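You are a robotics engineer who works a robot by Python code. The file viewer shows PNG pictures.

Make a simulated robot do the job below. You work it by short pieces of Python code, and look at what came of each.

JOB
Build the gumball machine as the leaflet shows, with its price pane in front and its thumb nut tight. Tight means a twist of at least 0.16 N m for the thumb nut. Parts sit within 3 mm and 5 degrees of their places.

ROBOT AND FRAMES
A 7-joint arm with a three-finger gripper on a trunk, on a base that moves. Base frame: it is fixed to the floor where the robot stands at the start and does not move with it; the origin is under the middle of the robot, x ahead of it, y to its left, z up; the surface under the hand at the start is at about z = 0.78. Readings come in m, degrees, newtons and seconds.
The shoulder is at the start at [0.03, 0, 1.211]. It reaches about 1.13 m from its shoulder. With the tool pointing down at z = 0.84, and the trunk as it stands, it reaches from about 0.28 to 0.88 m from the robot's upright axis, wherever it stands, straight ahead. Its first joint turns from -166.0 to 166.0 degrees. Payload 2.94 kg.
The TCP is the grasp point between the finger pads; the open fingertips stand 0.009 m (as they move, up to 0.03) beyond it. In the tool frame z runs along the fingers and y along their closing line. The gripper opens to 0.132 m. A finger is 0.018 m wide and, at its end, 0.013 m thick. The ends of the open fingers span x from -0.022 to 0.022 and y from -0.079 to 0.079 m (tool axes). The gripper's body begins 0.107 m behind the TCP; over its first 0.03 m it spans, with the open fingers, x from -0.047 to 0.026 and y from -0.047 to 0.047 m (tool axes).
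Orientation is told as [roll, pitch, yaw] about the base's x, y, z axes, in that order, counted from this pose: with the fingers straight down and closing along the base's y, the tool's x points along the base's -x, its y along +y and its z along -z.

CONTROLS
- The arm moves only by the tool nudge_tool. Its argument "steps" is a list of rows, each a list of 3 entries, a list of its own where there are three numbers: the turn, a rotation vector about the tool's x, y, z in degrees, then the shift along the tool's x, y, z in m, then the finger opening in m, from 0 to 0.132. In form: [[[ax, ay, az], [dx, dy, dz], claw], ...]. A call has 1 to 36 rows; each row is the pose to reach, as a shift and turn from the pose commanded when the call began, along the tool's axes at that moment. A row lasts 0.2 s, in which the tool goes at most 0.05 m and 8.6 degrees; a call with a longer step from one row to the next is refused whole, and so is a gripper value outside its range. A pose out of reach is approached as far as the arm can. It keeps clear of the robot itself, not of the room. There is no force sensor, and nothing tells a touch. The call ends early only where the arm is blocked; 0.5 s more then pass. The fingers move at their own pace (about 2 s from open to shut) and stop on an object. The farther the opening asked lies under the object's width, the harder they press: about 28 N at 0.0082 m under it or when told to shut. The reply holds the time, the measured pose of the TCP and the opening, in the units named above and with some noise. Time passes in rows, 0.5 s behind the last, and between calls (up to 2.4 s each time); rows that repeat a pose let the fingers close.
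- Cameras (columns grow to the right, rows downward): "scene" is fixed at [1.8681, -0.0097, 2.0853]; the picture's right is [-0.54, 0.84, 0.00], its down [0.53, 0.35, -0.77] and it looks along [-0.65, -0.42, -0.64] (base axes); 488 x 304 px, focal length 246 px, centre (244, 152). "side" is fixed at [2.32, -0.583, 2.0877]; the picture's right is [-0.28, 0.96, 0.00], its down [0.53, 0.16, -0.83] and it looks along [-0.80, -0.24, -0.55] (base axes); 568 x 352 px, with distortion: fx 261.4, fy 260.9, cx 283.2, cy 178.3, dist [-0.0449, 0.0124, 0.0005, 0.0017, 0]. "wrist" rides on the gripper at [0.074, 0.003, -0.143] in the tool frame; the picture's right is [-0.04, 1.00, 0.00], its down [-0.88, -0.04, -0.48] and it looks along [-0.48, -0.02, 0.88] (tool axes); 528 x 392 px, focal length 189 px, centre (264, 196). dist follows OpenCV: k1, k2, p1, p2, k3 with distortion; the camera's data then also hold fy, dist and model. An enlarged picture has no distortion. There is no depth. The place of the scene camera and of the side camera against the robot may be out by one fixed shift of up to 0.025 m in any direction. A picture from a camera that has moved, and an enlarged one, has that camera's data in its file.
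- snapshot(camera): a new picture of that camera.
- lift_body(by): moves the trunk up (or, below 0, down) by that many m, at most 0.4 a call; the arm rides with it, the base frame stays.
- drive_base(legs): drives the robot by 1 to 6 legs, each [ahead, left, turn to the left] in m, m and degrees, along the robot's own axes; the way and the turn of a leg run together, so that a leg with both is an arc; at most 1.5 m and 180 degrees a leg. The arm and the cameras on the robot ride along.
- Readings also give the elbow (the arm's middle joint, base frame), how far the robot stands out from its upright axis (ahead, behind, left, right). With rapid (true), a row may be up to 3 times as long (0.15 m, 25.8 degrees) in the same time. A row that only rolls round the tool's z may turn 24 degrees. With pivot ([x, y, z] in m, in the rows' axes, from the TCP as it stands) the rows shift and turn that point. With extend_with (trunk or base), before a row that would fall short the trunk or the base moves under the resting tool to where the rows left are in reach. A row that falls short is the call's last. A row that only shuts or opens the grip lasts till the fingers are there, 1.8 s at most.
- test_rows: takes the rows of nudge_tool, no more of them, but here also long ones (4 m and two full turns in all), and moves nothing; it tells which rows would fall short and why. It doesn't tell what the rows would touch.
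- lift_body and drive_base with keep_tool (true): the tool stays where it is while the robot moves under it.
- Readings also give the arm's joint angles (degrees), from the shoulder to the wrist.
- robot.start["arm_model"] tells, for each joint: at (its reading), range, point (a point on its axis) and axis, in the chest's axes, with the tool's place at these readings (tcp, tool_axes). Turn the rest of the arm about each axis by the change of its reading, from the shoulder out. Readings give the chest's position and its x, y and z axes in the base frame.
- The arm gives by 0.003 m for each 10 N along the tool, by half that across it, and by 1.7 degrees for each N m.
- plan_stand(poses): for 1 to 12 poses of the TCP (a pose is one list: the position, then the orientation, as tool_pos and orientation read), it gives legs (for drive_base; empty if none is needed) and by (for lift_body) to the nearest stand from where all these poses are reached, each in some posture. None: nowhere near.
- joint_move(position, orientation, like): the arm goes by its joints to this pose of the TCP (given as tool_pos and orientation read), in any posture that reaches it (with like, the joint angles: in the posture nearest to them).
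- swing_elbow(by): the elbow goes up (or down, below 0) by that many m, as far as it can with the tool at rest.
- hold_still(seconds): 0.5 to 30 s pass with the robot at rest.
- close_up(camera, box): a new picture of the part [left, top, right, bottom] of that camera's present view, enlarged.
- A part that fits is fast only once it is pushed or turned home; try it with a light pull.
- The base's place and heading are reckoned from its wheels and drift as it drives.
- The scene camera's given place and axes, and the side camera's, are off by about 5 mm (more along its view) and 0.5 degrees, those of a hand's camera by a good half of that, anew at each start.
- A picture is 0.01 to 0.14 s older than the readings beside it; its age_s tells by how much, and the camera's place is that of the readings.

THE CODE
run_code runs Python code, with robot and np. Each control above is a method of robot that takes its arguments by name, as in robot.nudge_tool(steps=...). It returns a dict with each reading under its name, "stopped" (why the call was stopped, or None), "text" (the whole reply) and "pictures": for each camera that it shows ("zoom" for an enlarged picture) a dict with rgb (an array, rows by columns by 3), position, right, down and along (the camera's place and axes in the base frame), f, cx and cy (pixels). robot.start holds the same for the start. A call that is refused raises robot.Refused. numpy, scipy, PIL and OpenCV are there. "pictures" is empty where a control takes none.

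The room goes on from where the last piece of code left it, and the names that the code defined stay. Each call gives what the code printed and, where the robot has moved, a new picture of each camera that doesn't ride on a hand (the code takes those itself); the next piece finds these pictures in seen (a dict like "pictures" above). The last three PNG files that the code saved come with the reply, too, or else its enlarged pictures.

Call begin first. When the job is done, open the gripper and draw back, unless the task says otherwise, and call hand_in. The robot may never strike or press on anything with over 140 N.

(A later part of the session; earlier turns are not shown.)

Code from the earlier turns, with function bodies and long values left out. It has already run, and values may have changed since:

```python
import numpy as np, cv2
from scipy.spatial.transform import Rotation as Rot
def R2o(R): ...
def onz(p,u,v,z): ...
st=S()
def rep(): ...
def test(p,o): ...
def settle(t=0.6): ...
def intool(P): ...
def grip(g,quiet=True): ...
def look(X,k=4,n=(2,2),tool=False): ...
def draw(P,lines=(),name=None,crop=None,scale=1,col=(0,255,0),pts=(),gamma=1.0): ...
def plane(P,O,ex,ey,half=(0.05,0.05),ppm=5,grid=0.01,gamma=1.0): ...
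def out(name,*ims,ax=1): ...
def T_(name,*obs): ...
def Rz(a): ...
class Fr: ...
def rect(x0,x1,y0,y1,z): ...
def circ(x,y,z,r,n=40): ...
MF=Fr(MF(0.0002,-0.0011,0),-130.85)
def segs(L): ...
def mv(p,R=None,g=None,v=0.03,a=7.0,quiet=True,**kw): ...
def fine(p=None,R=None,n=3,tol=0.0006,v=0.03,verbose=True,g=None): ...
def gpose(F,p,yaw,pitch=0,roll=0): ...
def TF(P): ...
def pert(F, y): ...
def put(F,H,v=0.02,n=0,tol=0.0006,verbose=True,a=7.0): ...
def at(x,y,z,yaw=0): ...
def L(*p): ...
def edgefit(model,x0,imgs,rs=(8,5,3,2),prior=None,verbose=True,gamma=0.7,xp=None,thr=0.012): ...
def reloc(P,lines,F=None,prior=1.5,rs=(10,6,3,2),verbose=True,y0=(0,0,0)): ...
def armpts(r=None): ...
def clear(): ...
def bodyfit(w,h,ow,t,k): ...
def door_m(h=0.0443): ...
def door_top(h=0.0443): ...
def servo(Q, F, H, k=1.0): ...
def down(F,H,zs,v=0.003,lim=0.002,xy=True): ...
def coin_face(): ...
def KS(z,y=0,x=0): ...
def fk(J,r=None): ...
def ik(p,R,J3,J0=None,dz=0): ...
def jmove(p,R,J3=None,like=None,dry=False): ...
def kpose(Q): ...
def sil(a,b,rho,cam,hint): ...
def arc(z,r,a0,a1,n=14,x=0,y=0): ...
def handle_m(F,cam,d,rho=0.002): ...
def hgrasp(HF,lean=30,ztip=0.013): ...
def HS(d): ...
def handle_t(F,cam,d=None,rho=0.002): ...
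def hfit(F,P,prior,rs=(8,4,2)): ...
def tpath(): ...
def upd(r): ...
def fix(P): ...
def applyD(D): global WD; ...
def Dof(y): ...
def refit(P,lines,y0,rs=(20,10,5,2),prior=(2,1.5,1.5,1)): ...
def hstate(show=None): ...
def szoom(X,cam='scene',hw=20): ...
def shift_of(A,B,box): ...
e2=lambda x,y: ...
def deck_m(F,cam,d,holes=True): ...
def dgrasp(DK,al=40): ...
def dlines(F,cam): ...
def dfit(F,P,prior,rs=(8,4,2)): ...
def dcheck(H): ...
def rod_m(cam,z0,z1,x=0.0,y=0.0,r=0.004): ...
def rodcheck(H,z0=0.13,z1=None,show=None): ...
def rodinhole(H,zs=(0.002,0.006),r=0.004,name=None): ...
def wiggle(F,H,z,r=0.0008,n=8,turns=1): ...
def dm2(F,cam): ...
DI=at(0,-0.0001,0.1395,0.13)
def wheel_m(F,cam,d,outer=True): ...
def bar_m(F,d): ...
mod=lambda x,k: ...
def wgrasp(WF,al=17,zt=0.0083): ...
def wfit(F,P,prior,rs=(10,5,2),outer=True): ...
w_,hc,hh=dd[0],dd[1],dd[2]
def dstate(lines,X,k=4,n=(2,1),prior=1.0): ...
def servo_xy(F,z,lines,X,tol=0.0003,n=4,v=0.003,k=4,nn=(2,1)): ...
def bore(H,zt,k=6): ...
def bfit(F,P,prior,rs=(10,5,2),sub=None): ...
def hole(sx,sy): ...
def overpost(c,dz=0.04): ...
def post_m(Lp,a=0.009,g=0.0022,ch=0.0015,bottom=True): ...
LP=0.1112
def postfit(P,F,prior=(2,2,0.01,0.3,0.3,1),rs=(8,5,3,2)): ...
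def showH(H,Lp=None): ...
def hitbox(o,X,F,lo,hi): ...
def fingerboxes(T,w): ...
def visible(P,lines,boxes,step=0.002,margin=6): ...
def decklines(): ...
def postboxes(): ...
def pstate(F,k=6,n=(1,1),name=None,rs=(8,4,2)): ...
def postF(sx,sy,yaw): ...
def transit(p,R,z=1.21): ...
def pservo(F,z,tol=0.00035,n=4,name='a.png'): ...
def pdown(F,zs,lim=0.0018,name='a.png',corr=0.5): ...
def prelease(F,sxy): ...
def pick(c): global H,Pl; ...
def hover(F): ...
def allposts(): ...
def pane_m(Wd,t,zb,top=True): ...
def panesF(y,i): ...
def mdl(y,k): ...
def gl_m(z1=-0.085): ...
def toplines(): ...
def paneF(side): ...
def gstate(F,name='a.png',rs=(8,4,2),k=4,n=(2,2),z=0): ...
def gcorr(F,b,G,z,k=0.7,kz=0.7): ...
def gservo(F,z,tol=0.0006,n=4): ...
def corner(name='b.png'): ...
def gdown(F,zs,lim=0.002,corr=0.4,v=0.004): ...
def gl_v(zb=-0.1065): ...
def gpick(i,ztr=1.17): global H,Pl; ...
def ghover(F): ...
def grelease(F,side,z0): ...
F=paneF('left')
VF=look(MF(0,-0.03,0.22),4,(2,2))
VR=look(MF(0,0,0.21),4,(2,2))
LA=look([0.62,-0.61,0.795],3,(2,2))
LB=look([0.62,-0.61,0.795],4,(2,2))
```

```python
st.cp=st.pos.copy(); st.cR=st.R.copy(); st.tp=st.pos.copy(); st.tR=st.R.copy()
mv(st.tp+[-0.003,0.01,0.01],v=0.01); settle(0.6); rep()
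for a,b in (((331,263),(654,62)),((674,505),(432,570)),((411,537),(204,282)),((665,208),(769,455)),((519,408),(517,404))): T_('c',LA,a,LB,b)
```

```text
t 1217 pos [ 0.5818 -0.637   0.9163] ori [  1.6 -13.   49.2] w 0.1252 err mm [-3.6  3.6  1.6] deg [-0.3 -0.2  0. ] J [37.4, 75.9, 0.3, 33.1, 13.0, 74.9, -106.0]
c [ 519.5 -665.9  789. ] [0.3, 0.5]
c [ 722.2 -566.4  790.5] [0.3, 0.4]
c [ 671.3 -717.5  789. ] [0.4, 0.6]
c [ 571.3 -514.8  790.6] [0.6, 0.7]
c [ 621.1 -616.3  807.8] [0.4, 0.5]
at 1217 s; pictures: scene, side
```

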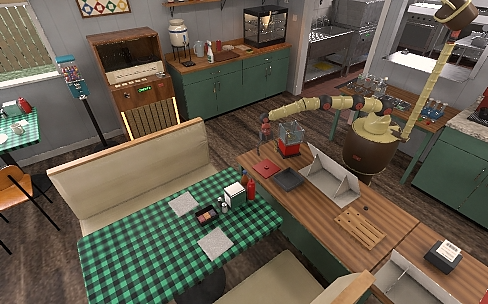

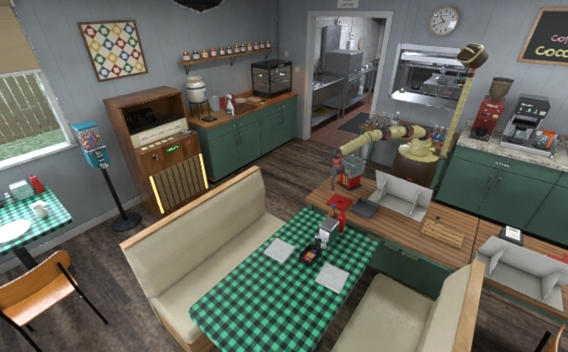

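```python
def lid_m(d,F,cam,hub=True):
    w,hr,hh_,br,th=d; c=F.inv(cam); o=segs(rect(-w,w,-w,w,0))
    if hub: o+=[circ(0,0,hh_,hr),circ(0,0,hh_,br,20)]
    for k in range(4):
        n=Rz(90*k)@np.array([0,-1,0.])
        if c@n>w+0.03: o.append(L(-w,-w,-th,w,-w,-th)@Rz(90*k).T)
    return [F(l) for l in o]
LF0=Fr([0.6211,-0.6162,0.79],-18.8)
def mdl(y,k):
    Fk=pert(LF0,[y[0],y[1],y[2],0,0,y[3]]); Fk=Fr(Fk.p+(y[9:12]/1000 if k else 0),Fk.R)
    return lid_m(y[4:9]/1000,Fk,[LA,LB][k]['position'])
y=edgefit(mdl,[0,0,0,0,80,19,18,4.3,10,0,0,0],[LA,LB],rs=(6,4,2,1.5),prior=[2,2,2,1,1,2,2,1,3,1,1,1])
LFm=pert(LF0,[y[0],y[1],y[2],0,0,y[3]]); ld=y[4:9]/1000; print(LFm)
draw(LB,mdl(y,1),'a.png',crop=(180,30,800,600),scale=1.7,gamma=0.8)
draw(LB,name='b.png',crop=(560,30,700,150),scale=6,gamma=0.7);
```

```text
fit [ 0.11 -0.03  0.62 -0.08 80.35 20.06 17.08  4.49 11.19 -0.18 -0.08  0.55] med px 0.21 inl 0.93 n 476
Fr([ 621.2 -616.3  790.6] mm, rpy [  0.     0.   -18.88])
at 1217 s; pictures: a.png, b.png
```

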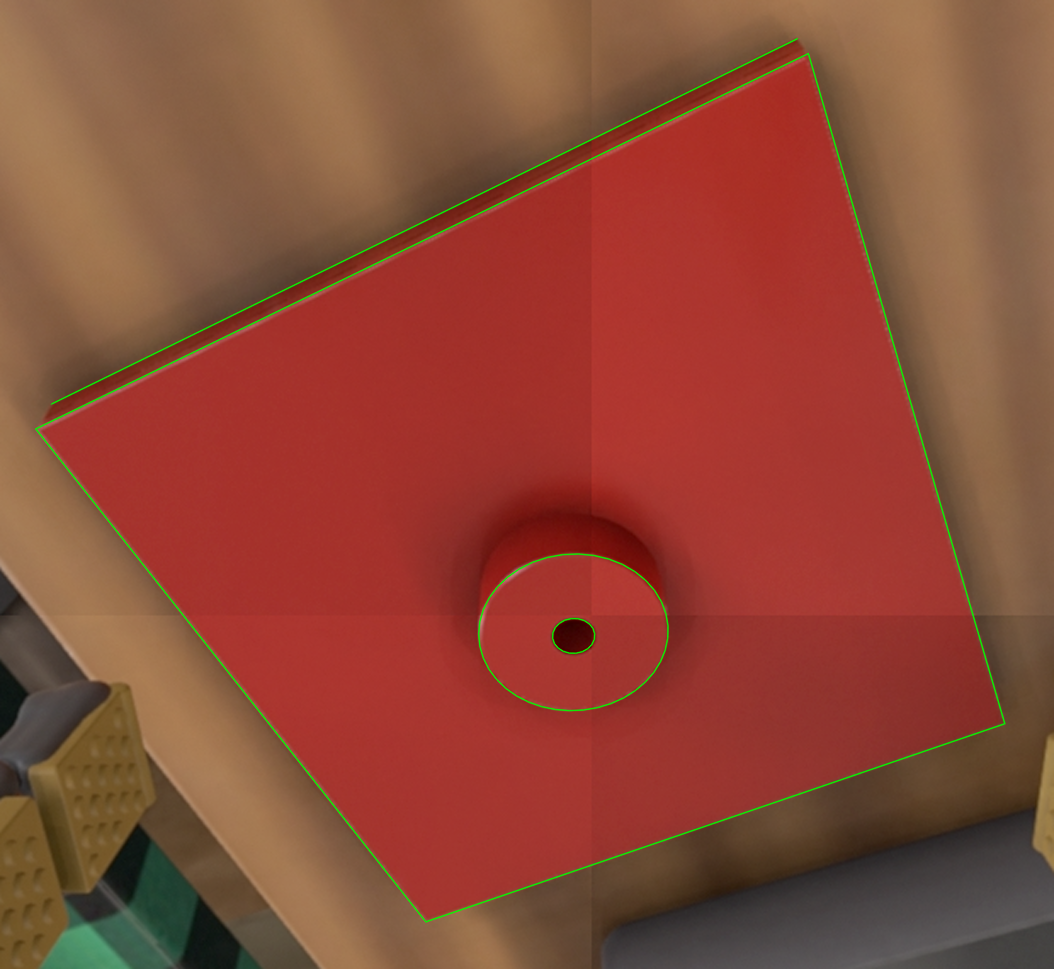

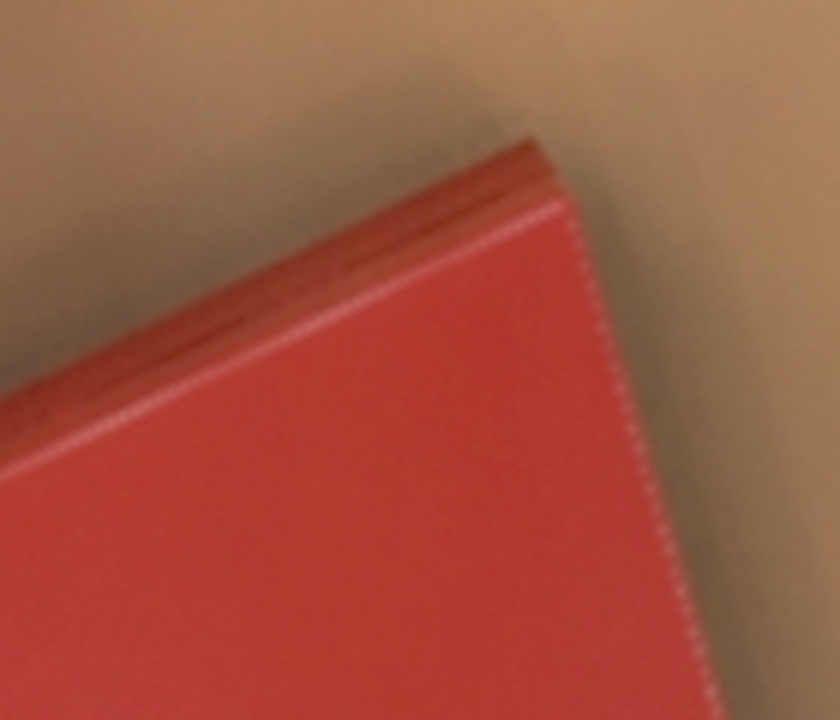

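```python
mv([0.585,-0.605,0.93],[0,-10,-18.88],g=0.06,v=0.02); settle(1.0); rep()
st.cp=st.pos.copy(); st.cR=st.R.copy(); st.off=np.zeros(3); st.roff=np.zeros(3)
p,R=gpose(LFm,[-0.0041-0.0053,0,0.0348+0.03],0,-10); fine(p,R,n=2,v=0.02); rep(); clear()
P=look(LFm(0,0,0),3,(2,2))
def lidfit(P,F,prior=(2,2,1,0.01,0.01,1)):
    ln=visible(P,[s for l in lid_m(ld,F,P['position']) for s in segs(l)],fingerboxes(TF(P),st.w),step=0.001); ln=[F.inv(l) for l in ln]
    y=edgefit(lambda y,k:[pert(F,y)(l) for l in ln],np.zeros(6),[P],rs=(8,5,3,2),prior=prior); return pert(F,y),ln
L1,ln=lidfit(P,LFm); print(L1); draw(P,[L1(l) for l in ln],'a.png',gamma=0.8);
```

```text
t 1221 pos [ 0.5819 -0.6018  0.931 ] ori [ -0.2 -10.2 -18.7] w 0.0604 err mm [-3.1  3.2  1. ] deg [-0.3 -0.1  0.2] J [33.5, 53.2, 12.4, 59.2, 6.7, 45.9, -34.3]
  e [ 2.9 -1.1  0.7] [ 0.09 -0.32 -0.29]
  e [ 0.3  0.4 -1.1] [-0.13  0.16  0.24]
  e [ 0.3  0.3 -1.1] [-0.13  0.16  0.24]
t 1225 pos [ 0.6116 -0.6128  0.8548] ori [ -0.1  -9.9 -18.6] w 0.0604 err mm [ 2.3 -0.5 -0.6] deg [-0.  -0.1  0.2] J [32.4, 64.7, 10.6, 49.5, 6.5, 46.3, -33.0]
arm axis clearance: rod 0.203 leaflet 0.200 elbow [ 0.323 -0.327  1.324] wrist [ 0.567 -0.595  1.121] chest z 1.2131
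fit [ 0.51 -0.51  0.74  0.    0.    0.04] med px 0.33 inl 0.88 n 368
Fr([ 621.5 -616.9  791.4] mm, rpy [  0.     0.   -18.84])
at 1225 s; pictures: scene, side, a.png
```

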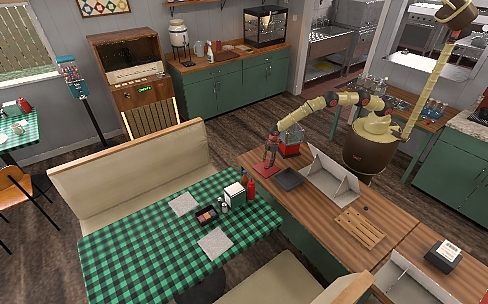

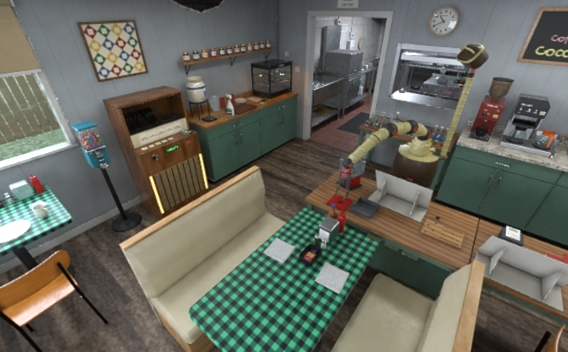

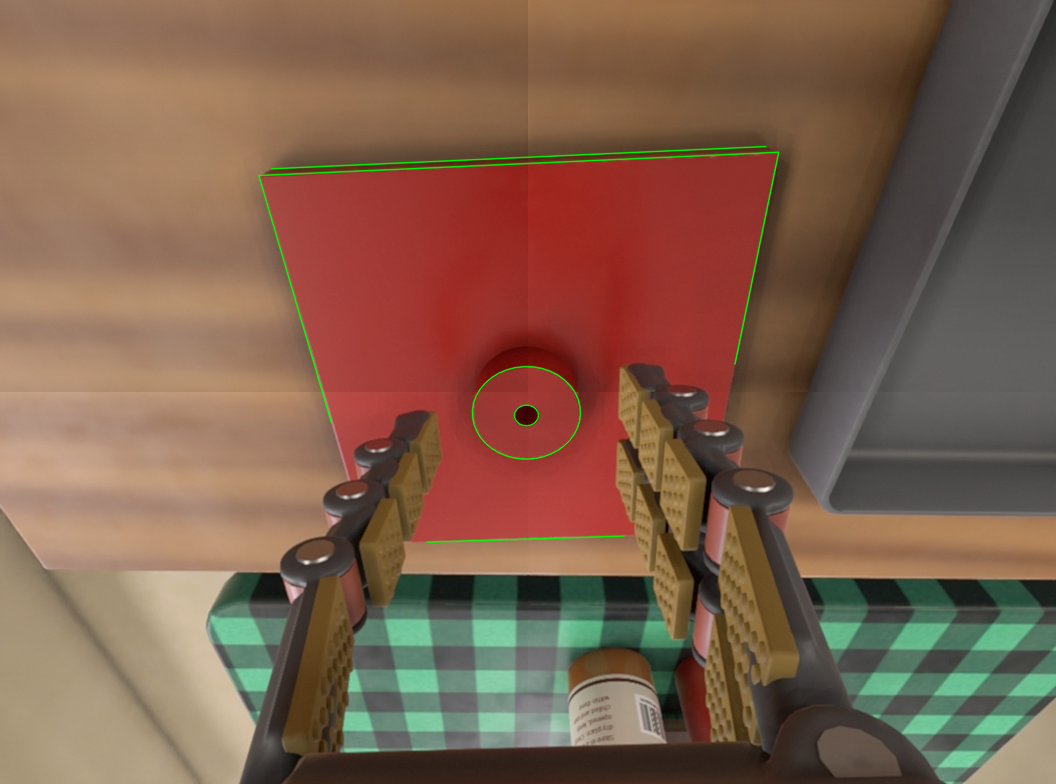

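```python
p,R=gpose(L1,[-0.0041,0,0.0352],0,-10); fine(p,R,n=1,v=0.008); rep()
P=look(L1(0,0,0),3,(2,2)); L2,ln=lidfit(P,L1); Hh=TF(P).I()*L2; print('hub mid in tool',(Hh(0,0,0.0115)*1000).round(1),'TCP in lid',(L2.inv(P['Tp'])*1000).round(1))
if np.abs(Hh(0,0,0.0115)[:2]).max()<0.002:
    print(grip(0.045),grip(0.0))
    mv(st.tp+[0,0,0.02],v=0.005); settle(0.8); rep()
    Pl=look([0,0,0.035],3,(2,2),tool=True)
    Lw,ln=lidfit(Pl,TF(Pl)*Hh,prior=(2,2,2,2,2,2)); H=TF(Pl).I()*Lw; print(Lw,Hh.I()*H)
    draw(Pl,[Lw(l) for l in ln],'a.png',gamma=0.8)
```

```text
e [-0.6 -0.4 -0.6] [-0.07  0.11  0.21]
  e [0.1 0.9 0.5] [-0.04  0.13 -0.35]
t 1228 pos [ 0.6176 -0.6152  0.8277] ori [ -0.1  -9.9 -19.2] w 0.0604 err mm [ 2.5 -0.9  0.6] deg [-0.1  0.  -0.3] J [32.2, 68.5, 10.0, 46.5, 6.4, 46.1, -32.3]
fit [ 0.04  1.02  0.17  0.    0.   -0.09] med px 0.31 inl 0.84 n 336
hub mid in tool [-0.1  0.2 24.4] TCP in lid [-4.3 -0.1 35.5]
0.0458 0.0385
t 1233 pos [ 0.6165 -0.6144  0.846 ] ori [ -0.   -9.7 -19.3] w 0.0385 err mm [ 1.4 -0.1 -1.1] deg [ 0.   0.2 -0.3] J [32.3, 66.6, 10.0, 47.5, 6.3, 47.0, -32.1]
fit [-0.05  0.38 -0.58  0.44  0.03  0.32] med px 0.48 inl 0.87 n 310
Fr([ 620.1 -615.9  809.6] mm, rpy [  0.46   0.28 -18.72]) Fr([-0.1  0.4 -0.6] mm, rpy [0.44 0.03 0.32])
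at 1233 s; pictures: scene, side, a.png
```

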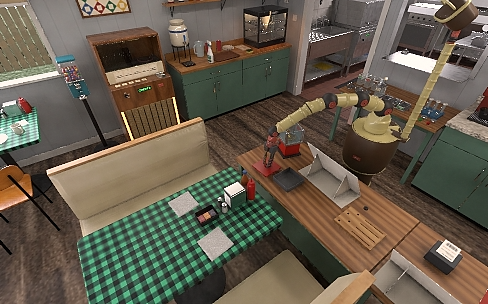

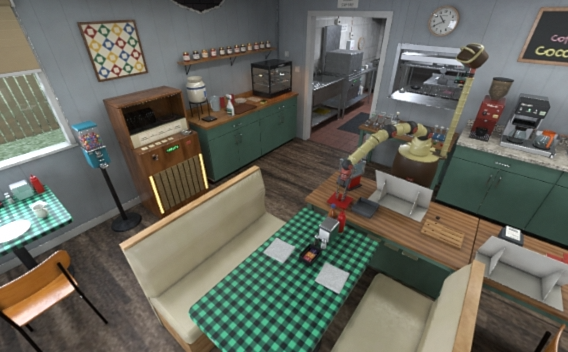

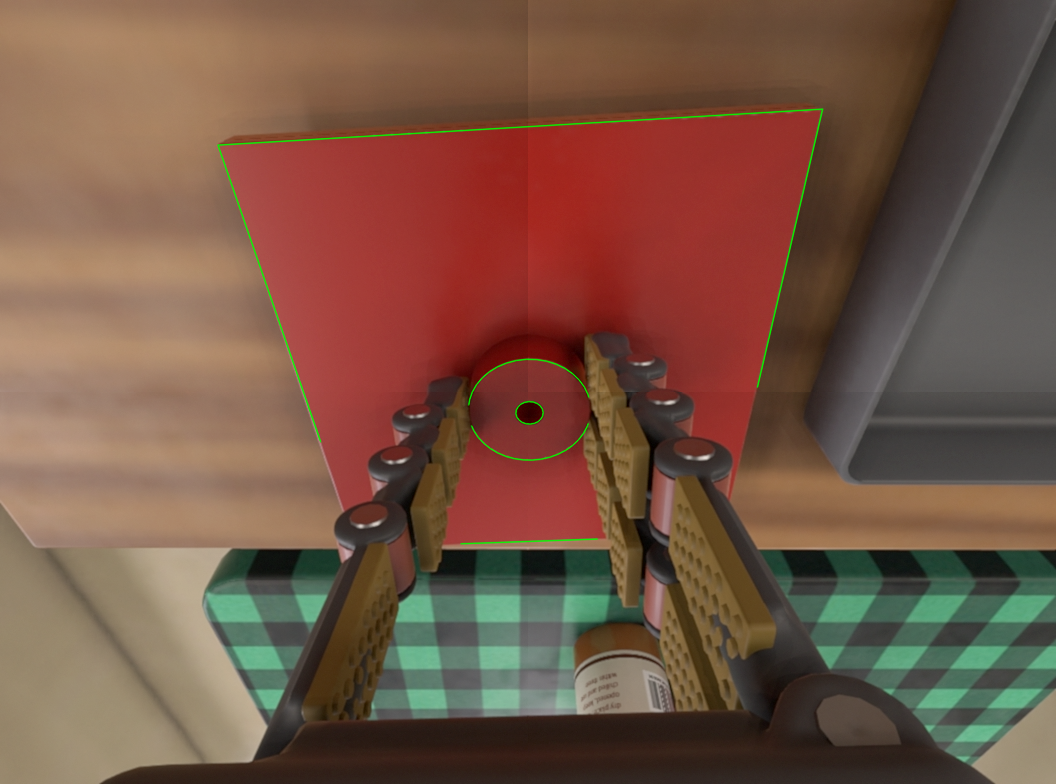

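```python
LI=at(0.0002,-0.0001,0.2555,90.13)
ok=mv([0.615,-0.612,0.95],v=0.02) and mv([0.60,-0.60,1.16],v=0.025); rep()
T=LI*Fr([0,0,0.065],0)*H.I(); print(T.p,R2o(T.R))
mv([T.p[0],T.p[1],1.16],T.R,v=0.025,a=3); put(LI*Fr([0,0,0.065],0),H,v=0.01,n=1); rep(); clear()
P=look([0.03,0,0.06],3,(2,2),tool=True)
Lw,ln=lidfit(P,TF(P)*H,prior=(2,2,1,2,2,2)); H2=TF(P).I()*Lw; print(H.I()*H2)
draw(P,[Lw(l) for l in ln]+[(l,(255,255,0)) for l in allposts()+decklines()],'a.png',gamma=0.8); draw(P,name='b.png',gamma=0.8);
```

```text
t 1237 pos [ 0.5969 -0.5963  1.1615] ori [ -0.   -9.7 -19.3] w 0.0385 err mm [-0.6  2.4  0.9] deg [ 0.   0.2 -0.3] J [32.4, 45.9, 4.0, 52.9, 4.9, 68.3, -29.9]
[ 0.3347 -0.5604  1.1366] [ -0.5265  -9.9206 -41.214 ]
  e [-2.4  2.6  0. ] [-0.04  0.   -0.16]
  e [ 1.3  0.8 -0.8] [-0.07  0.05 -0.23]
t 1242 pos [ 0.3354 -0.5604  1.1351] ori [ -0.6 -10.  -41.5] w 0.0385 err mm [ 0.9  1.3 -2. ] deg [-0.2 -0.1 -0.3] J [47.2, 15.1, 17.8, 90.5, 4.2, 47.0, -23.5]
arm axis clearance: rod 0.261 leaflet 0.364 elbow [ 0.131 -0.2    1.595] wrist [ 0.301 -0.525  1.402] chest z 1.2131
fit [-0.05 -0.12  0.18 -0.42 -0.2  -0.15] med px 0.46 inl 0.88 n 310
Fr([-0.1 -0.1  0.2] mm, rpy [-0.42 -0.2  -0.15])
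at 1242 s; pictures: scene, side, a.png, b.png
```

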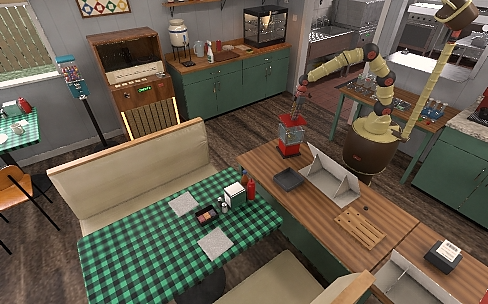

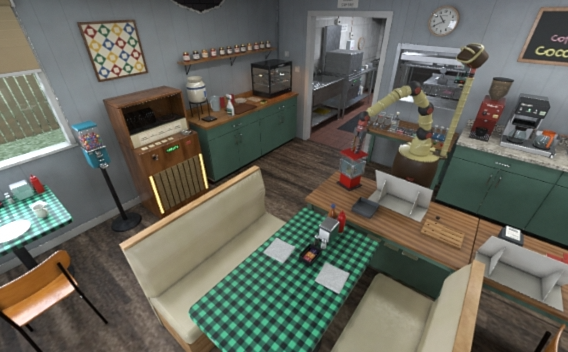

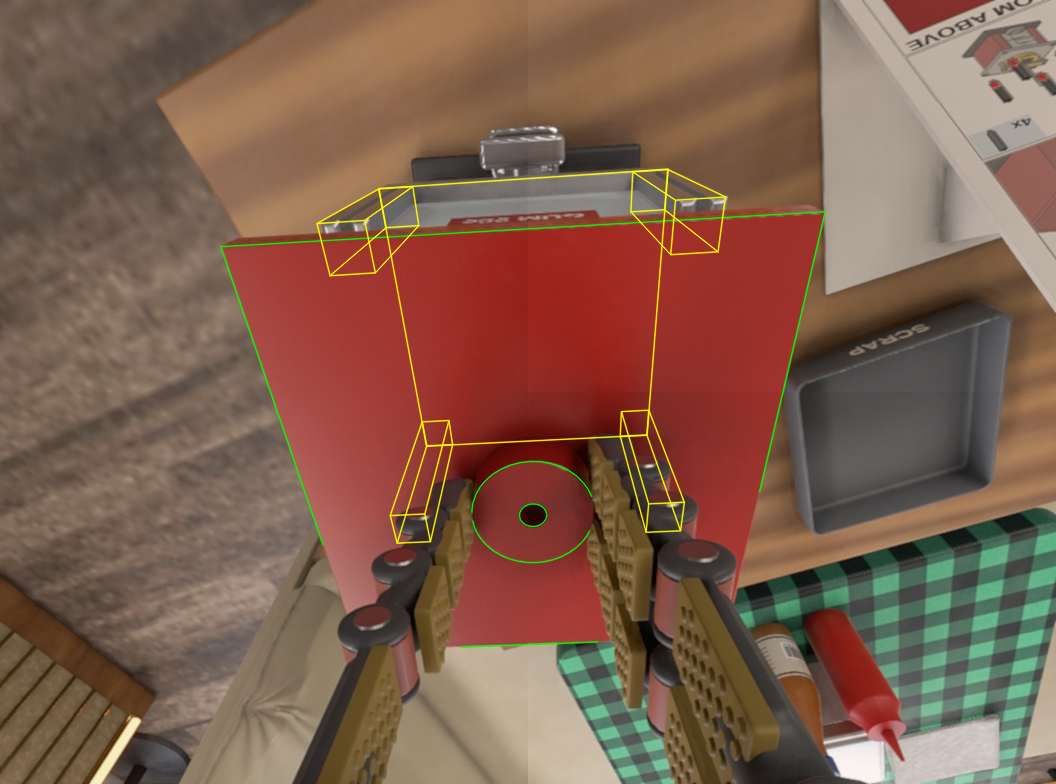

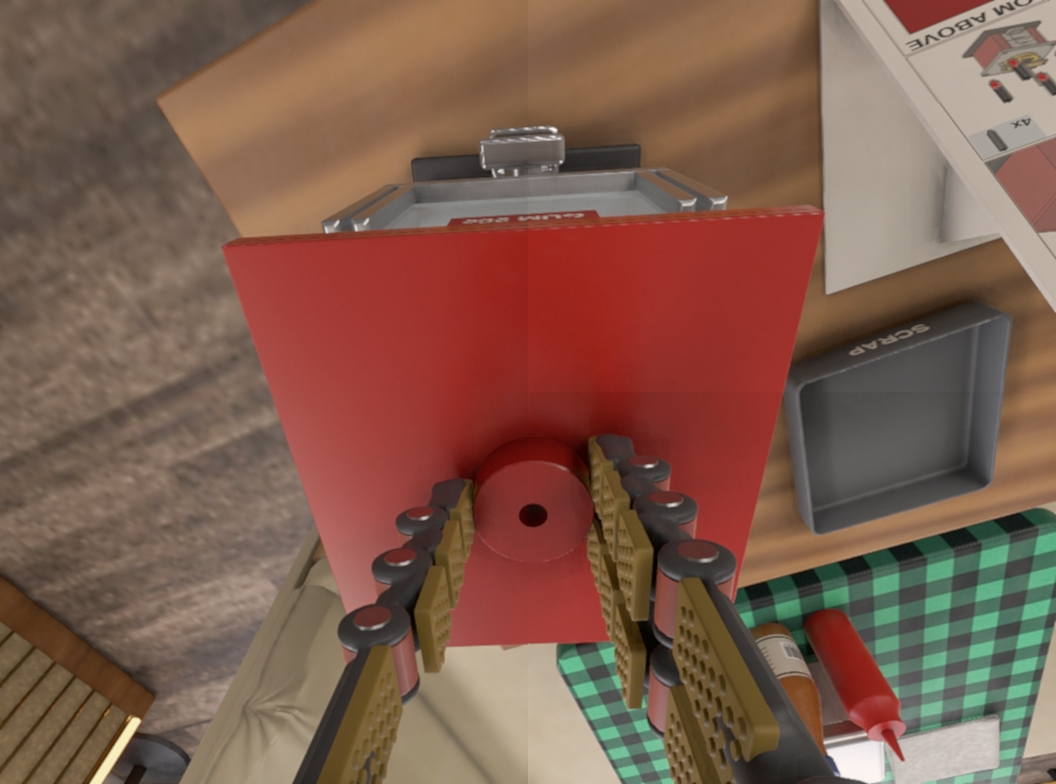

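```python
H=Fr((H.p+H2.p)/2,Rot.from_matrix([H.R,H2.R]).mean().as_matrix())
a_=hc+0.009
def frontlines():
    o=[L(-0.055,-w_,0,0.055,-w_,0),L(-0.074,-w_,-0.0135,-0.03,-w_,-0.0135),L(0.03,-w_,-0.0135,0.074,-w_,-0.0135)]
    for s in (-1,1):
        o+=[L(s*a_,-a_,0.003,s*a_,-a_,LP-0.004),L(s*(hc+.003),-a_,LP-.0015,s*(hc+.0085),-a_,LP-.0015),L(s*(hc-.003),-a_,LP-.0015,s*(hc-.0085),-a_,LP-.0015),L(s*(hc-.009),-a_,0.003,s*(hc-.009),-a_,LP-0.004)]
    return [DI(l) for l in o]
def lstate(name='a.png',rs=(5,3,2),k=4):
    P=look(DI(0,-w_,0.05),k,(2,1)); T=TF(P)
    ln=visible(P,frontlines(),[(T*H,[-.081,-.081,-.012],[.081,.081,0])],step=0.001)
    Q=reloc(P,ln,rs=rs,prior=1.5,verbose=False); G=LI.I()*TF(Q)*H; b=G(0,0,-0.005)+[0,0,0.005]
    print('inl %.2f'%st.q,'bore',(b*1000).round(2),'rot',Rot.from_matrix(G.R).as_rotvec(degrees=True).round(2),'reloc',((Q['Tp']-P['Tp'])@LI.R*1000).round(1))
    if name: out(name,draw(Q,ln+[((TF(Q)*H)(rect(-ld[0],ld[0],-ld[0],ld[0],0)),(255,255,0))],gamma=0.8,crop=(150,100,906,300),scale=2),draw(Q,gamma=0.8,crop=(150,100,906,300),scale=2),ax=0)
    return Q,b,G
put(LI*Fr([0,0,0.052],0),H,v=0.005,n=1); Q,b,G=lstate(rs=(8,5,3,2))
```

```text
e [ 1.2 -0.8 -1.3] [-0.31  0.09 -0.22]
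  e [-0.4  1.1  1.3] [ 0.12 -0.33  0.21]
inl 0.99 bore [-0.62  0.61 53.83] rot [ 0.31 -0.17  0.21] reloc [ 0.3 -0.2  0.5]
at 1245 s; pictures: scene, side, a.png
```

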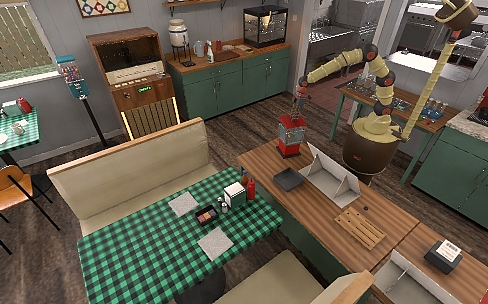

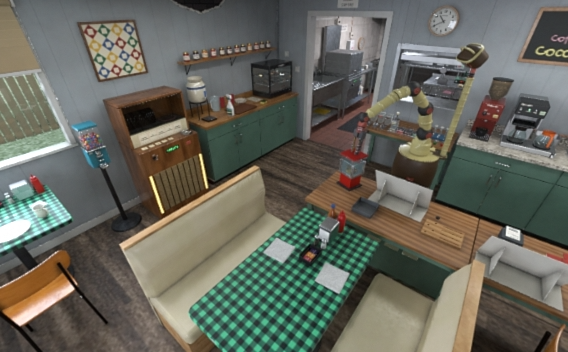

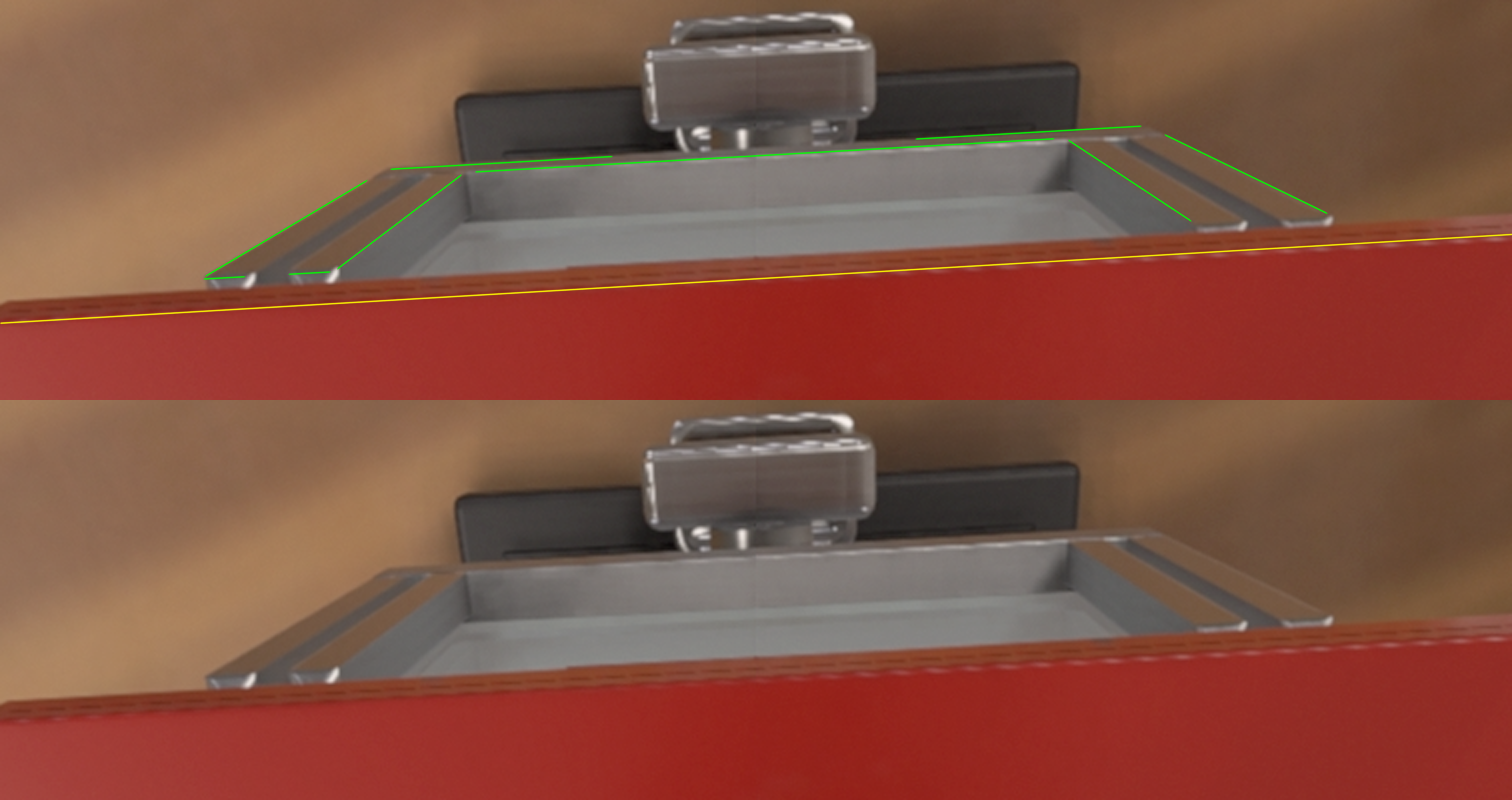

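```python
def lcorr(b,G,z,k=0.6,kz=0.5):
    e=b-[0,0,z]; e[2]*=kz/k; st.off=st.off-k*(LI.R@e)
    rv=LI.R@Rot.from_matrix(G.R).as_rotvec(); rv=np.where(np.abs(rv)>0.003,rv,0); st.roff=st.roff-0.5*rv
lcorr(b,G,0.052)
for i in range(4):
    put(LI*Fr([0,0,0.049],0),H,v=0.004); Q,b,G=lstate()
    if np.hypot(b[0],b[1])<0.0005: break
    lcorr(b,G,0.049)
def ldown(zs,lim=0.002,corr=0.4,v=0.003):
    for z in zs:
        put(LI*Fr([0,0,z],0),H,v=v); Q,b,G=lstate(); e=(st.pos-st.tp)@LI.R; lag=b[2]-z
        print('   z %.4f lag vis %.1f read %.1f'%(z,lag*1000,e[2]*1000))
        if (lag+e[2])/2>lim: return False
        if st.q>0.5: st.off=st.off-corr*(LI.R@(b*[1,1,0]))
    return True
ok=ldown([0.046,0.043,0.040,0.036,0.031,0.027]); print(ok)
P6=look(H(0,0,0.017),6,(1,1),tool=True); out('b.png',plane(intool(P6),H(0,0,ld[2]),H.R[:,0],H.R[:,1],(0.008,0.007),30,0.002,gamma=0.6))
```

```text
inl 0.84 bore [-0.64  0.71 48.75] rot [ 0.3  -0.06  0.15] reloc [-0.7  0.7  1. ]
inl 0.93 bore [-0.25 -0.5  49.04] rot [ 0.26 -0.04  0.18] reloc [0.  0.  1.1]
inl 0.90 bore [-0.31  0.17 49.85] rot [-0.23  0.3  -0.31] reloc [1.1 0.2 1.8]
inl 0.91 bore [ 0.25 -0.1  46.15] rot [-0.29  0.13 -0.25] reloc [-0.3  0.7  1. ]
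   z 0.0460 lag vis 0.1 read -0.9
inl 0.99 bore [ 0.32 -0.36 44.2 ] rot [-0.24  0.13 -0.24] reloc [0.5 0.  1.1]
   z 0.0430 lag vis 1.2 read 0.2
inl 0.93 bore [ 1.01 -0.56 40.16] rot [-0.26  0.21 -0.29] reloc [0.3 0.5 1.9]
   z 0.0400 lag vis 0.2 read -1.5
inl 0.99 bore [-0.19  0.53 36.45] rot [-0.24  0.19 -0.29] reloc [0.8 1.  1.4]
   z 0.0360 lag vis 0.5 read -0.8
inl 0.94 bore [ 0.24 -0.24 31.82] rot [-0.26  0.2  -0.32] reloc [ 0.2 -0.2  1.3]
   z 0.0310 lag vis 0.8 read -0.6
inl 1.00 bore [-0.32  0.47 27.34] rot [-0.18  0.11 -0.26] reloc [0.1 0.1 1.1]
   z 0.0270 lag vis 0.3 read -1.1
True
at 1251 s; pictures: scene, side, a.png, b.png
```

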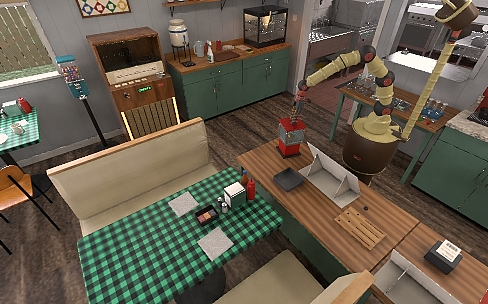

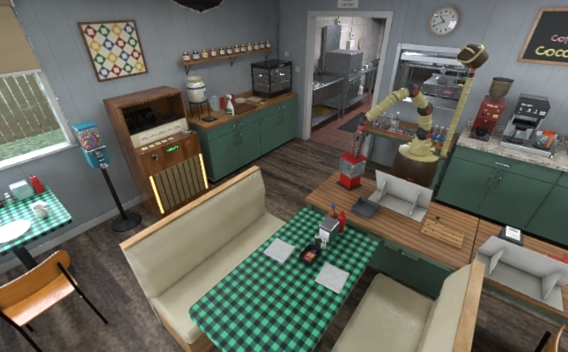

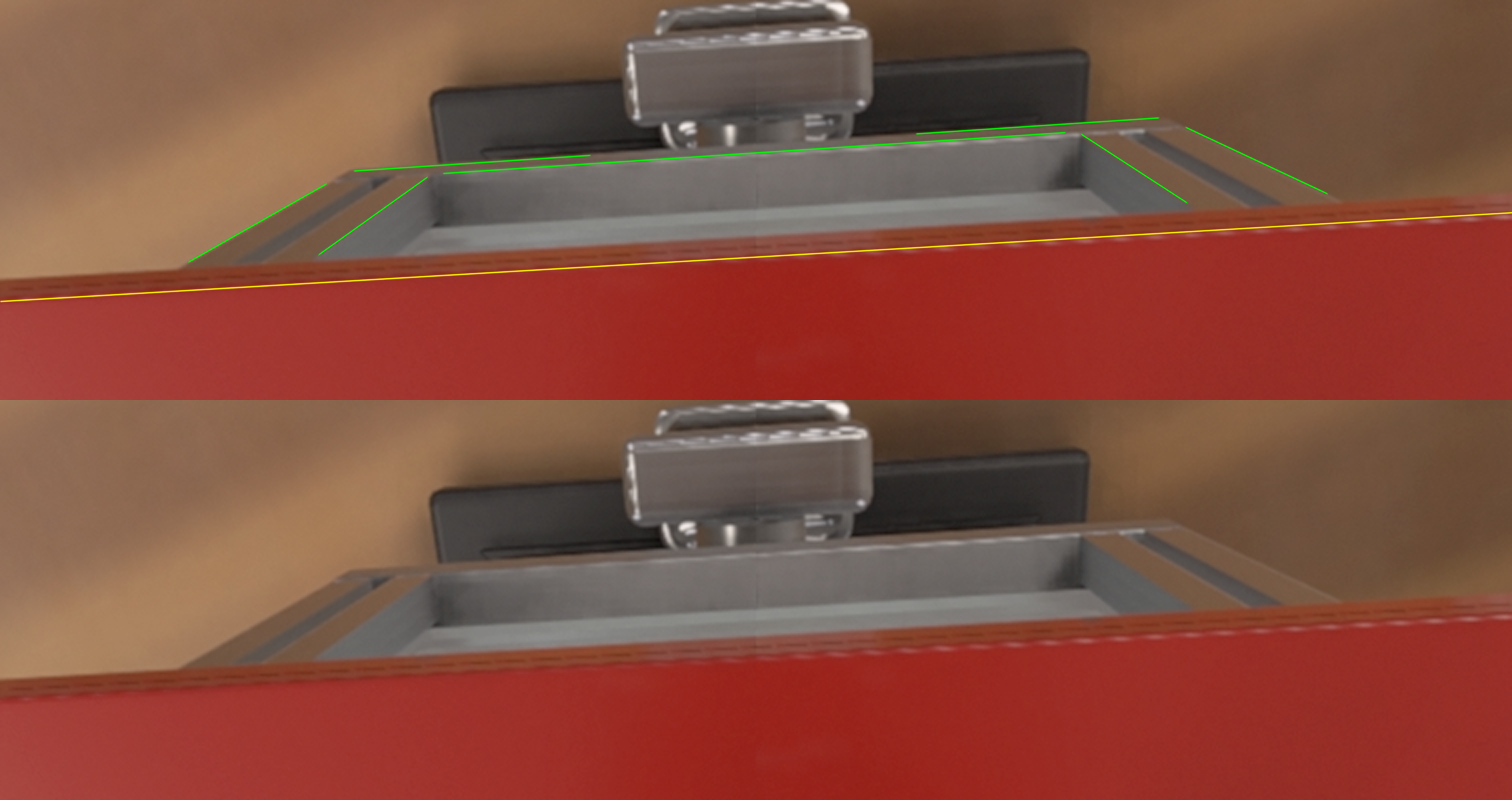

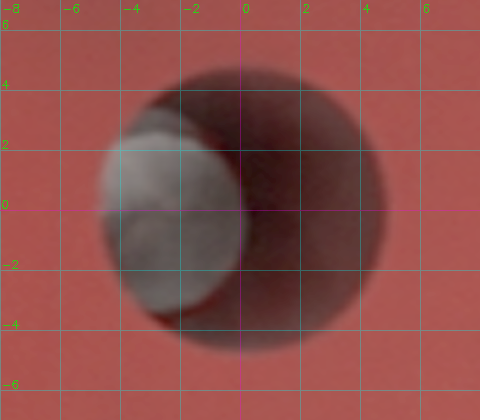

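```python
st.roff=st.roff-0.5*(LI.R@np.radians([-0.2,0.12,-0.26]))
ok=ldown([0.024,0.021,0.018,0.014,0.009]); print(ok)
P=look([0.03,0,0.06],3,(2,2),tool=True)
Lw,ln=lidfit(P,TF(P)*H,prior=(2,2,1,2,2,2)); H2=TF(P).I()*Lw; print(H.I()*H2, LI.I()*Lw); draw(P,name='b.png',gamma=0.8);
```

```text
inl 1.00 bore [ 1.03 -0.04 24.64] rot [-0.24  0.12 -0.25] reloc [ 0.  -0.3  1.1]
   z 0.0240 lag vis 0.6 read -0.1
inl 0.96 bore [ 0.54  0.09 21.49] rot [-0.27  0.21 -0.29] reloc [1.4 0.2 1.1]
   z 0.0210 lag vis 0.5 read -0.2
inl 0.98 bore [ 0.05  0.15 19.58] rot [0.04 0.24 0.05] reloc [0.6 0.6 1.1]
   z 0.0180 lag vis 1.6 read 0.1
inl 0.98 bore [-0.52  0.04 14.65] rot [0.07 0.24 0.02] reloc [-0.1  0.1  1.2]
   z 0.0140 lag vis 0.7 read -0.5
inl 0.95 bore [-0.51 -0.08  9.58] rot [0.06 0.22 0.02] reloc [0.  0.6 0.9]
   z 0.0090 lag vis 0.6 read -1.2
True
fit [-0.06 -0.02 -0.07 -0.41 -0.08 -0.17] med px 0.37 inl 0.83 n 311
Fr([-0.1 -0.  -0.1] mm, rpy [-0.41 -0.08 -0.17]) Fr([-0.6 -0.7  8.6] mm, rpy [-0.35  0.15 -0.16])
at 1255 s; pictures: scene, side, a.png, b.png
```

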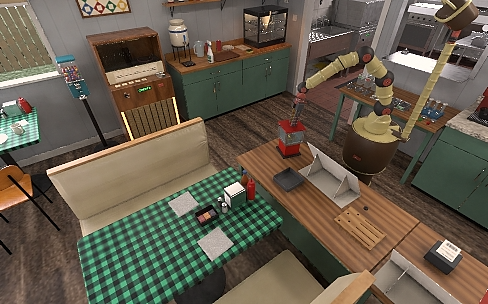

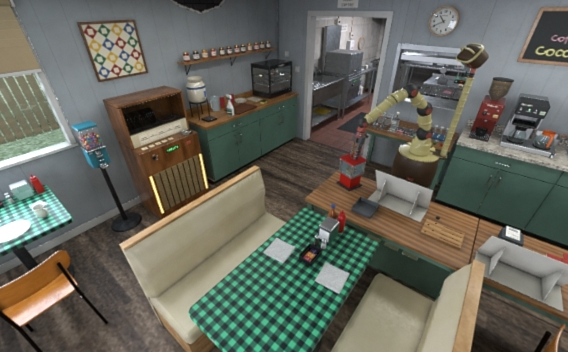

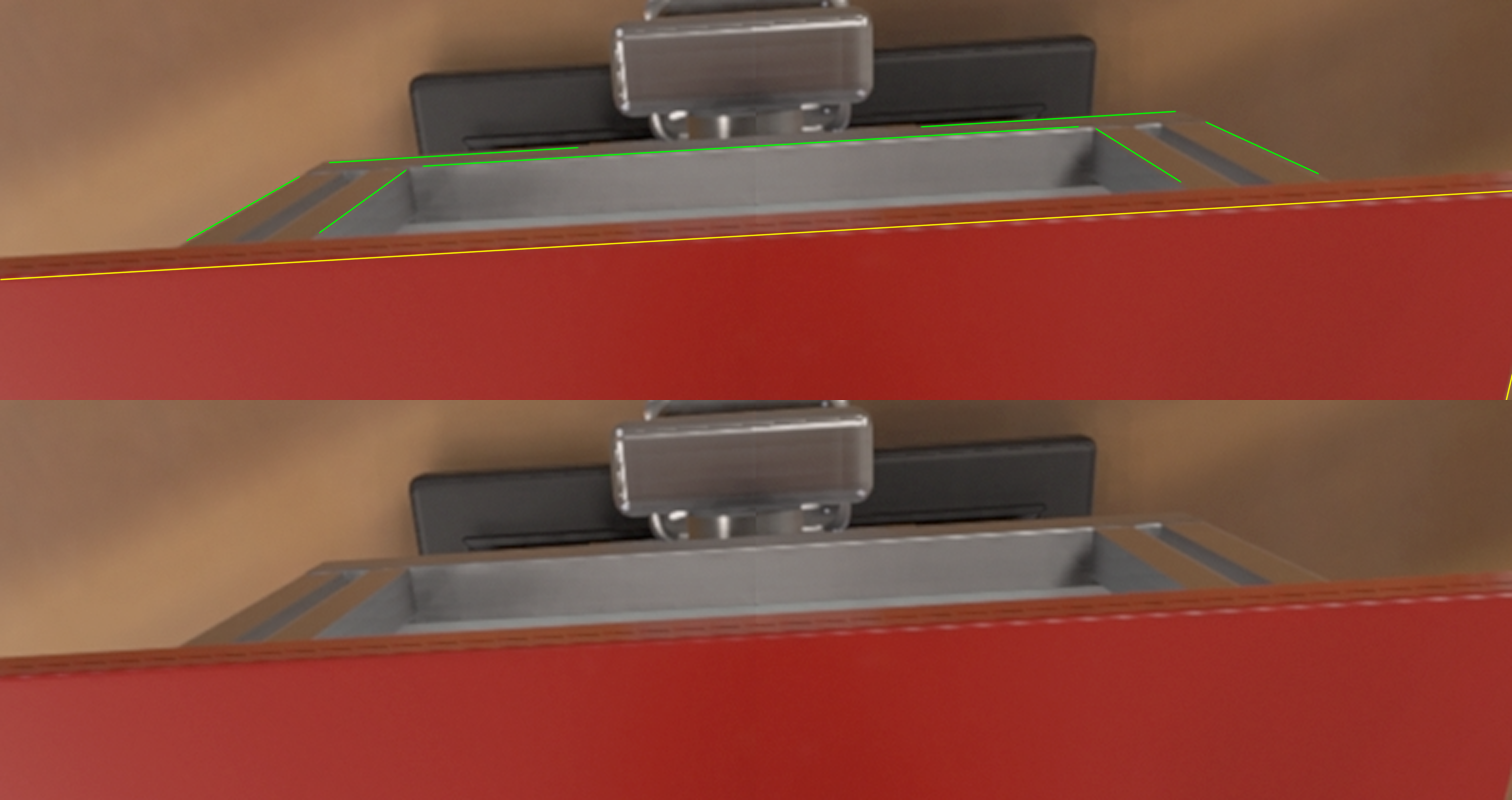

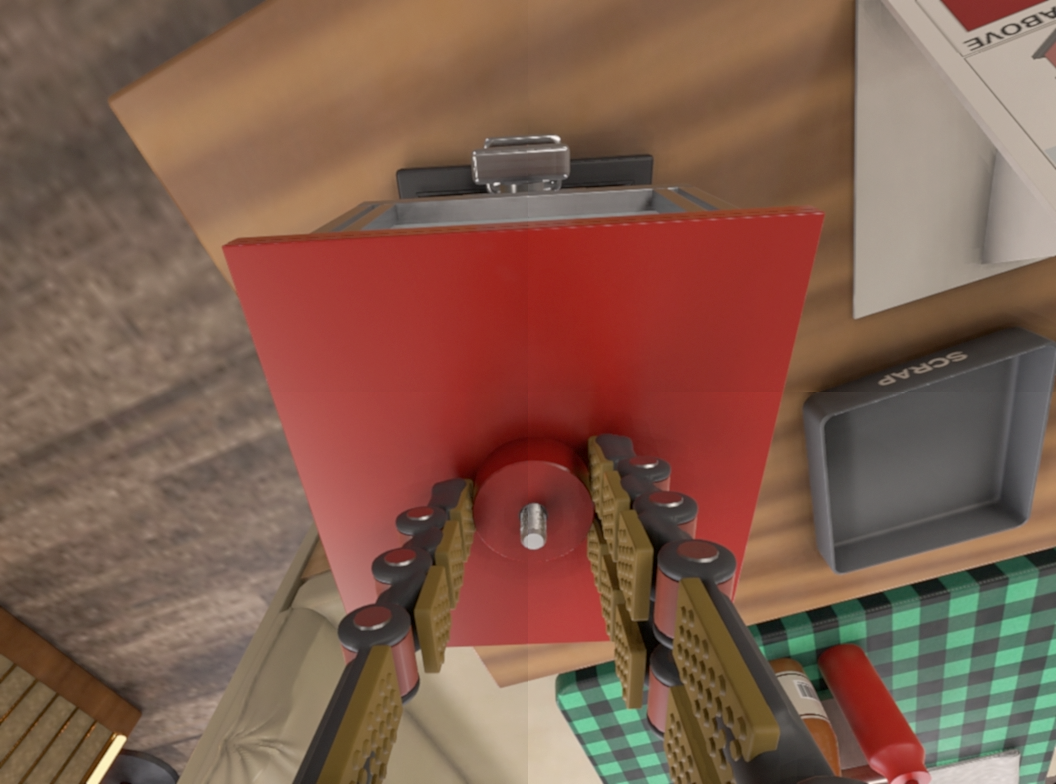

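```python
ok=ldown([0.006,0.004,0.002,0.0,-0.002,-0.004,-0.006],lim=0.0024); print(ok)
P=look([0.03,0,0.06],3,(2,2),tool=True)
Lw,ln=lidfit(P,TF(P)*H,prior=(2,2,1,2,2,2)); H2=TF(P).I()*Lw; print(H.I()*H2, LI.I()*Lw); draw(P,name='b.png',gamma=0.8);
```

```text
inl 0.89 bore [-0.36  0.11  6.87] rot [0.1  0.28 0.05] reloc [ 1.2 -1.   1.4]
   z 0.0060 lag vis 0.9 read -0.9
inl 0.41 bore [-1.42 -1.57  3.18] rot [0.1  0.35 0.02] reloc [ 0.7 -1.3 -0. ]
   z 0.0040 lag vis -0.8 read -0.8
inl 0.96 bore [-0.53 -0.14  2.18] rot [0.13 0.25 0.04] reloc [0.1 0.2 1.1]
   z 0.0020 lag vis 0.2 read -0.7
inl 0.92 bore [-0.06 -0.26  1.21] rot [0.05 0.31 0.04] reloc [0.5 0.3 1.1]
   z 0.0000 lag vis 1.2 read -0.4
inl 0.42 bore [-1.04 -0.89 -1.44] rot [ 0.12  0.28 -0.03] reloc [ 0.2 -0.8 -0. ]
   z -0.0020 lag vis 0.6 read 0.2
inl 0.84 bore [ 0.29  0.4  -0.14] rot [ 0.17  0.27 -0.01] reloc [0.4 0.4 1.5]
   z -0.0040 lag vis 3.9 read 2.2
False
fit [ 0.08  0.03 -0.06 -0.39 -0.12 -0.12] med px 0.49 inl 0.73 n 311
Fr([ 0.1  0.  -0.1] mm, rpy [-0.39 -0.12 -0.12]) Fr([ 0.   0.1 -1.7] mm, rpy [-0.22  0.15 -0.13])
at 1258 s; pictures: scene, side, a.png, b.png
```

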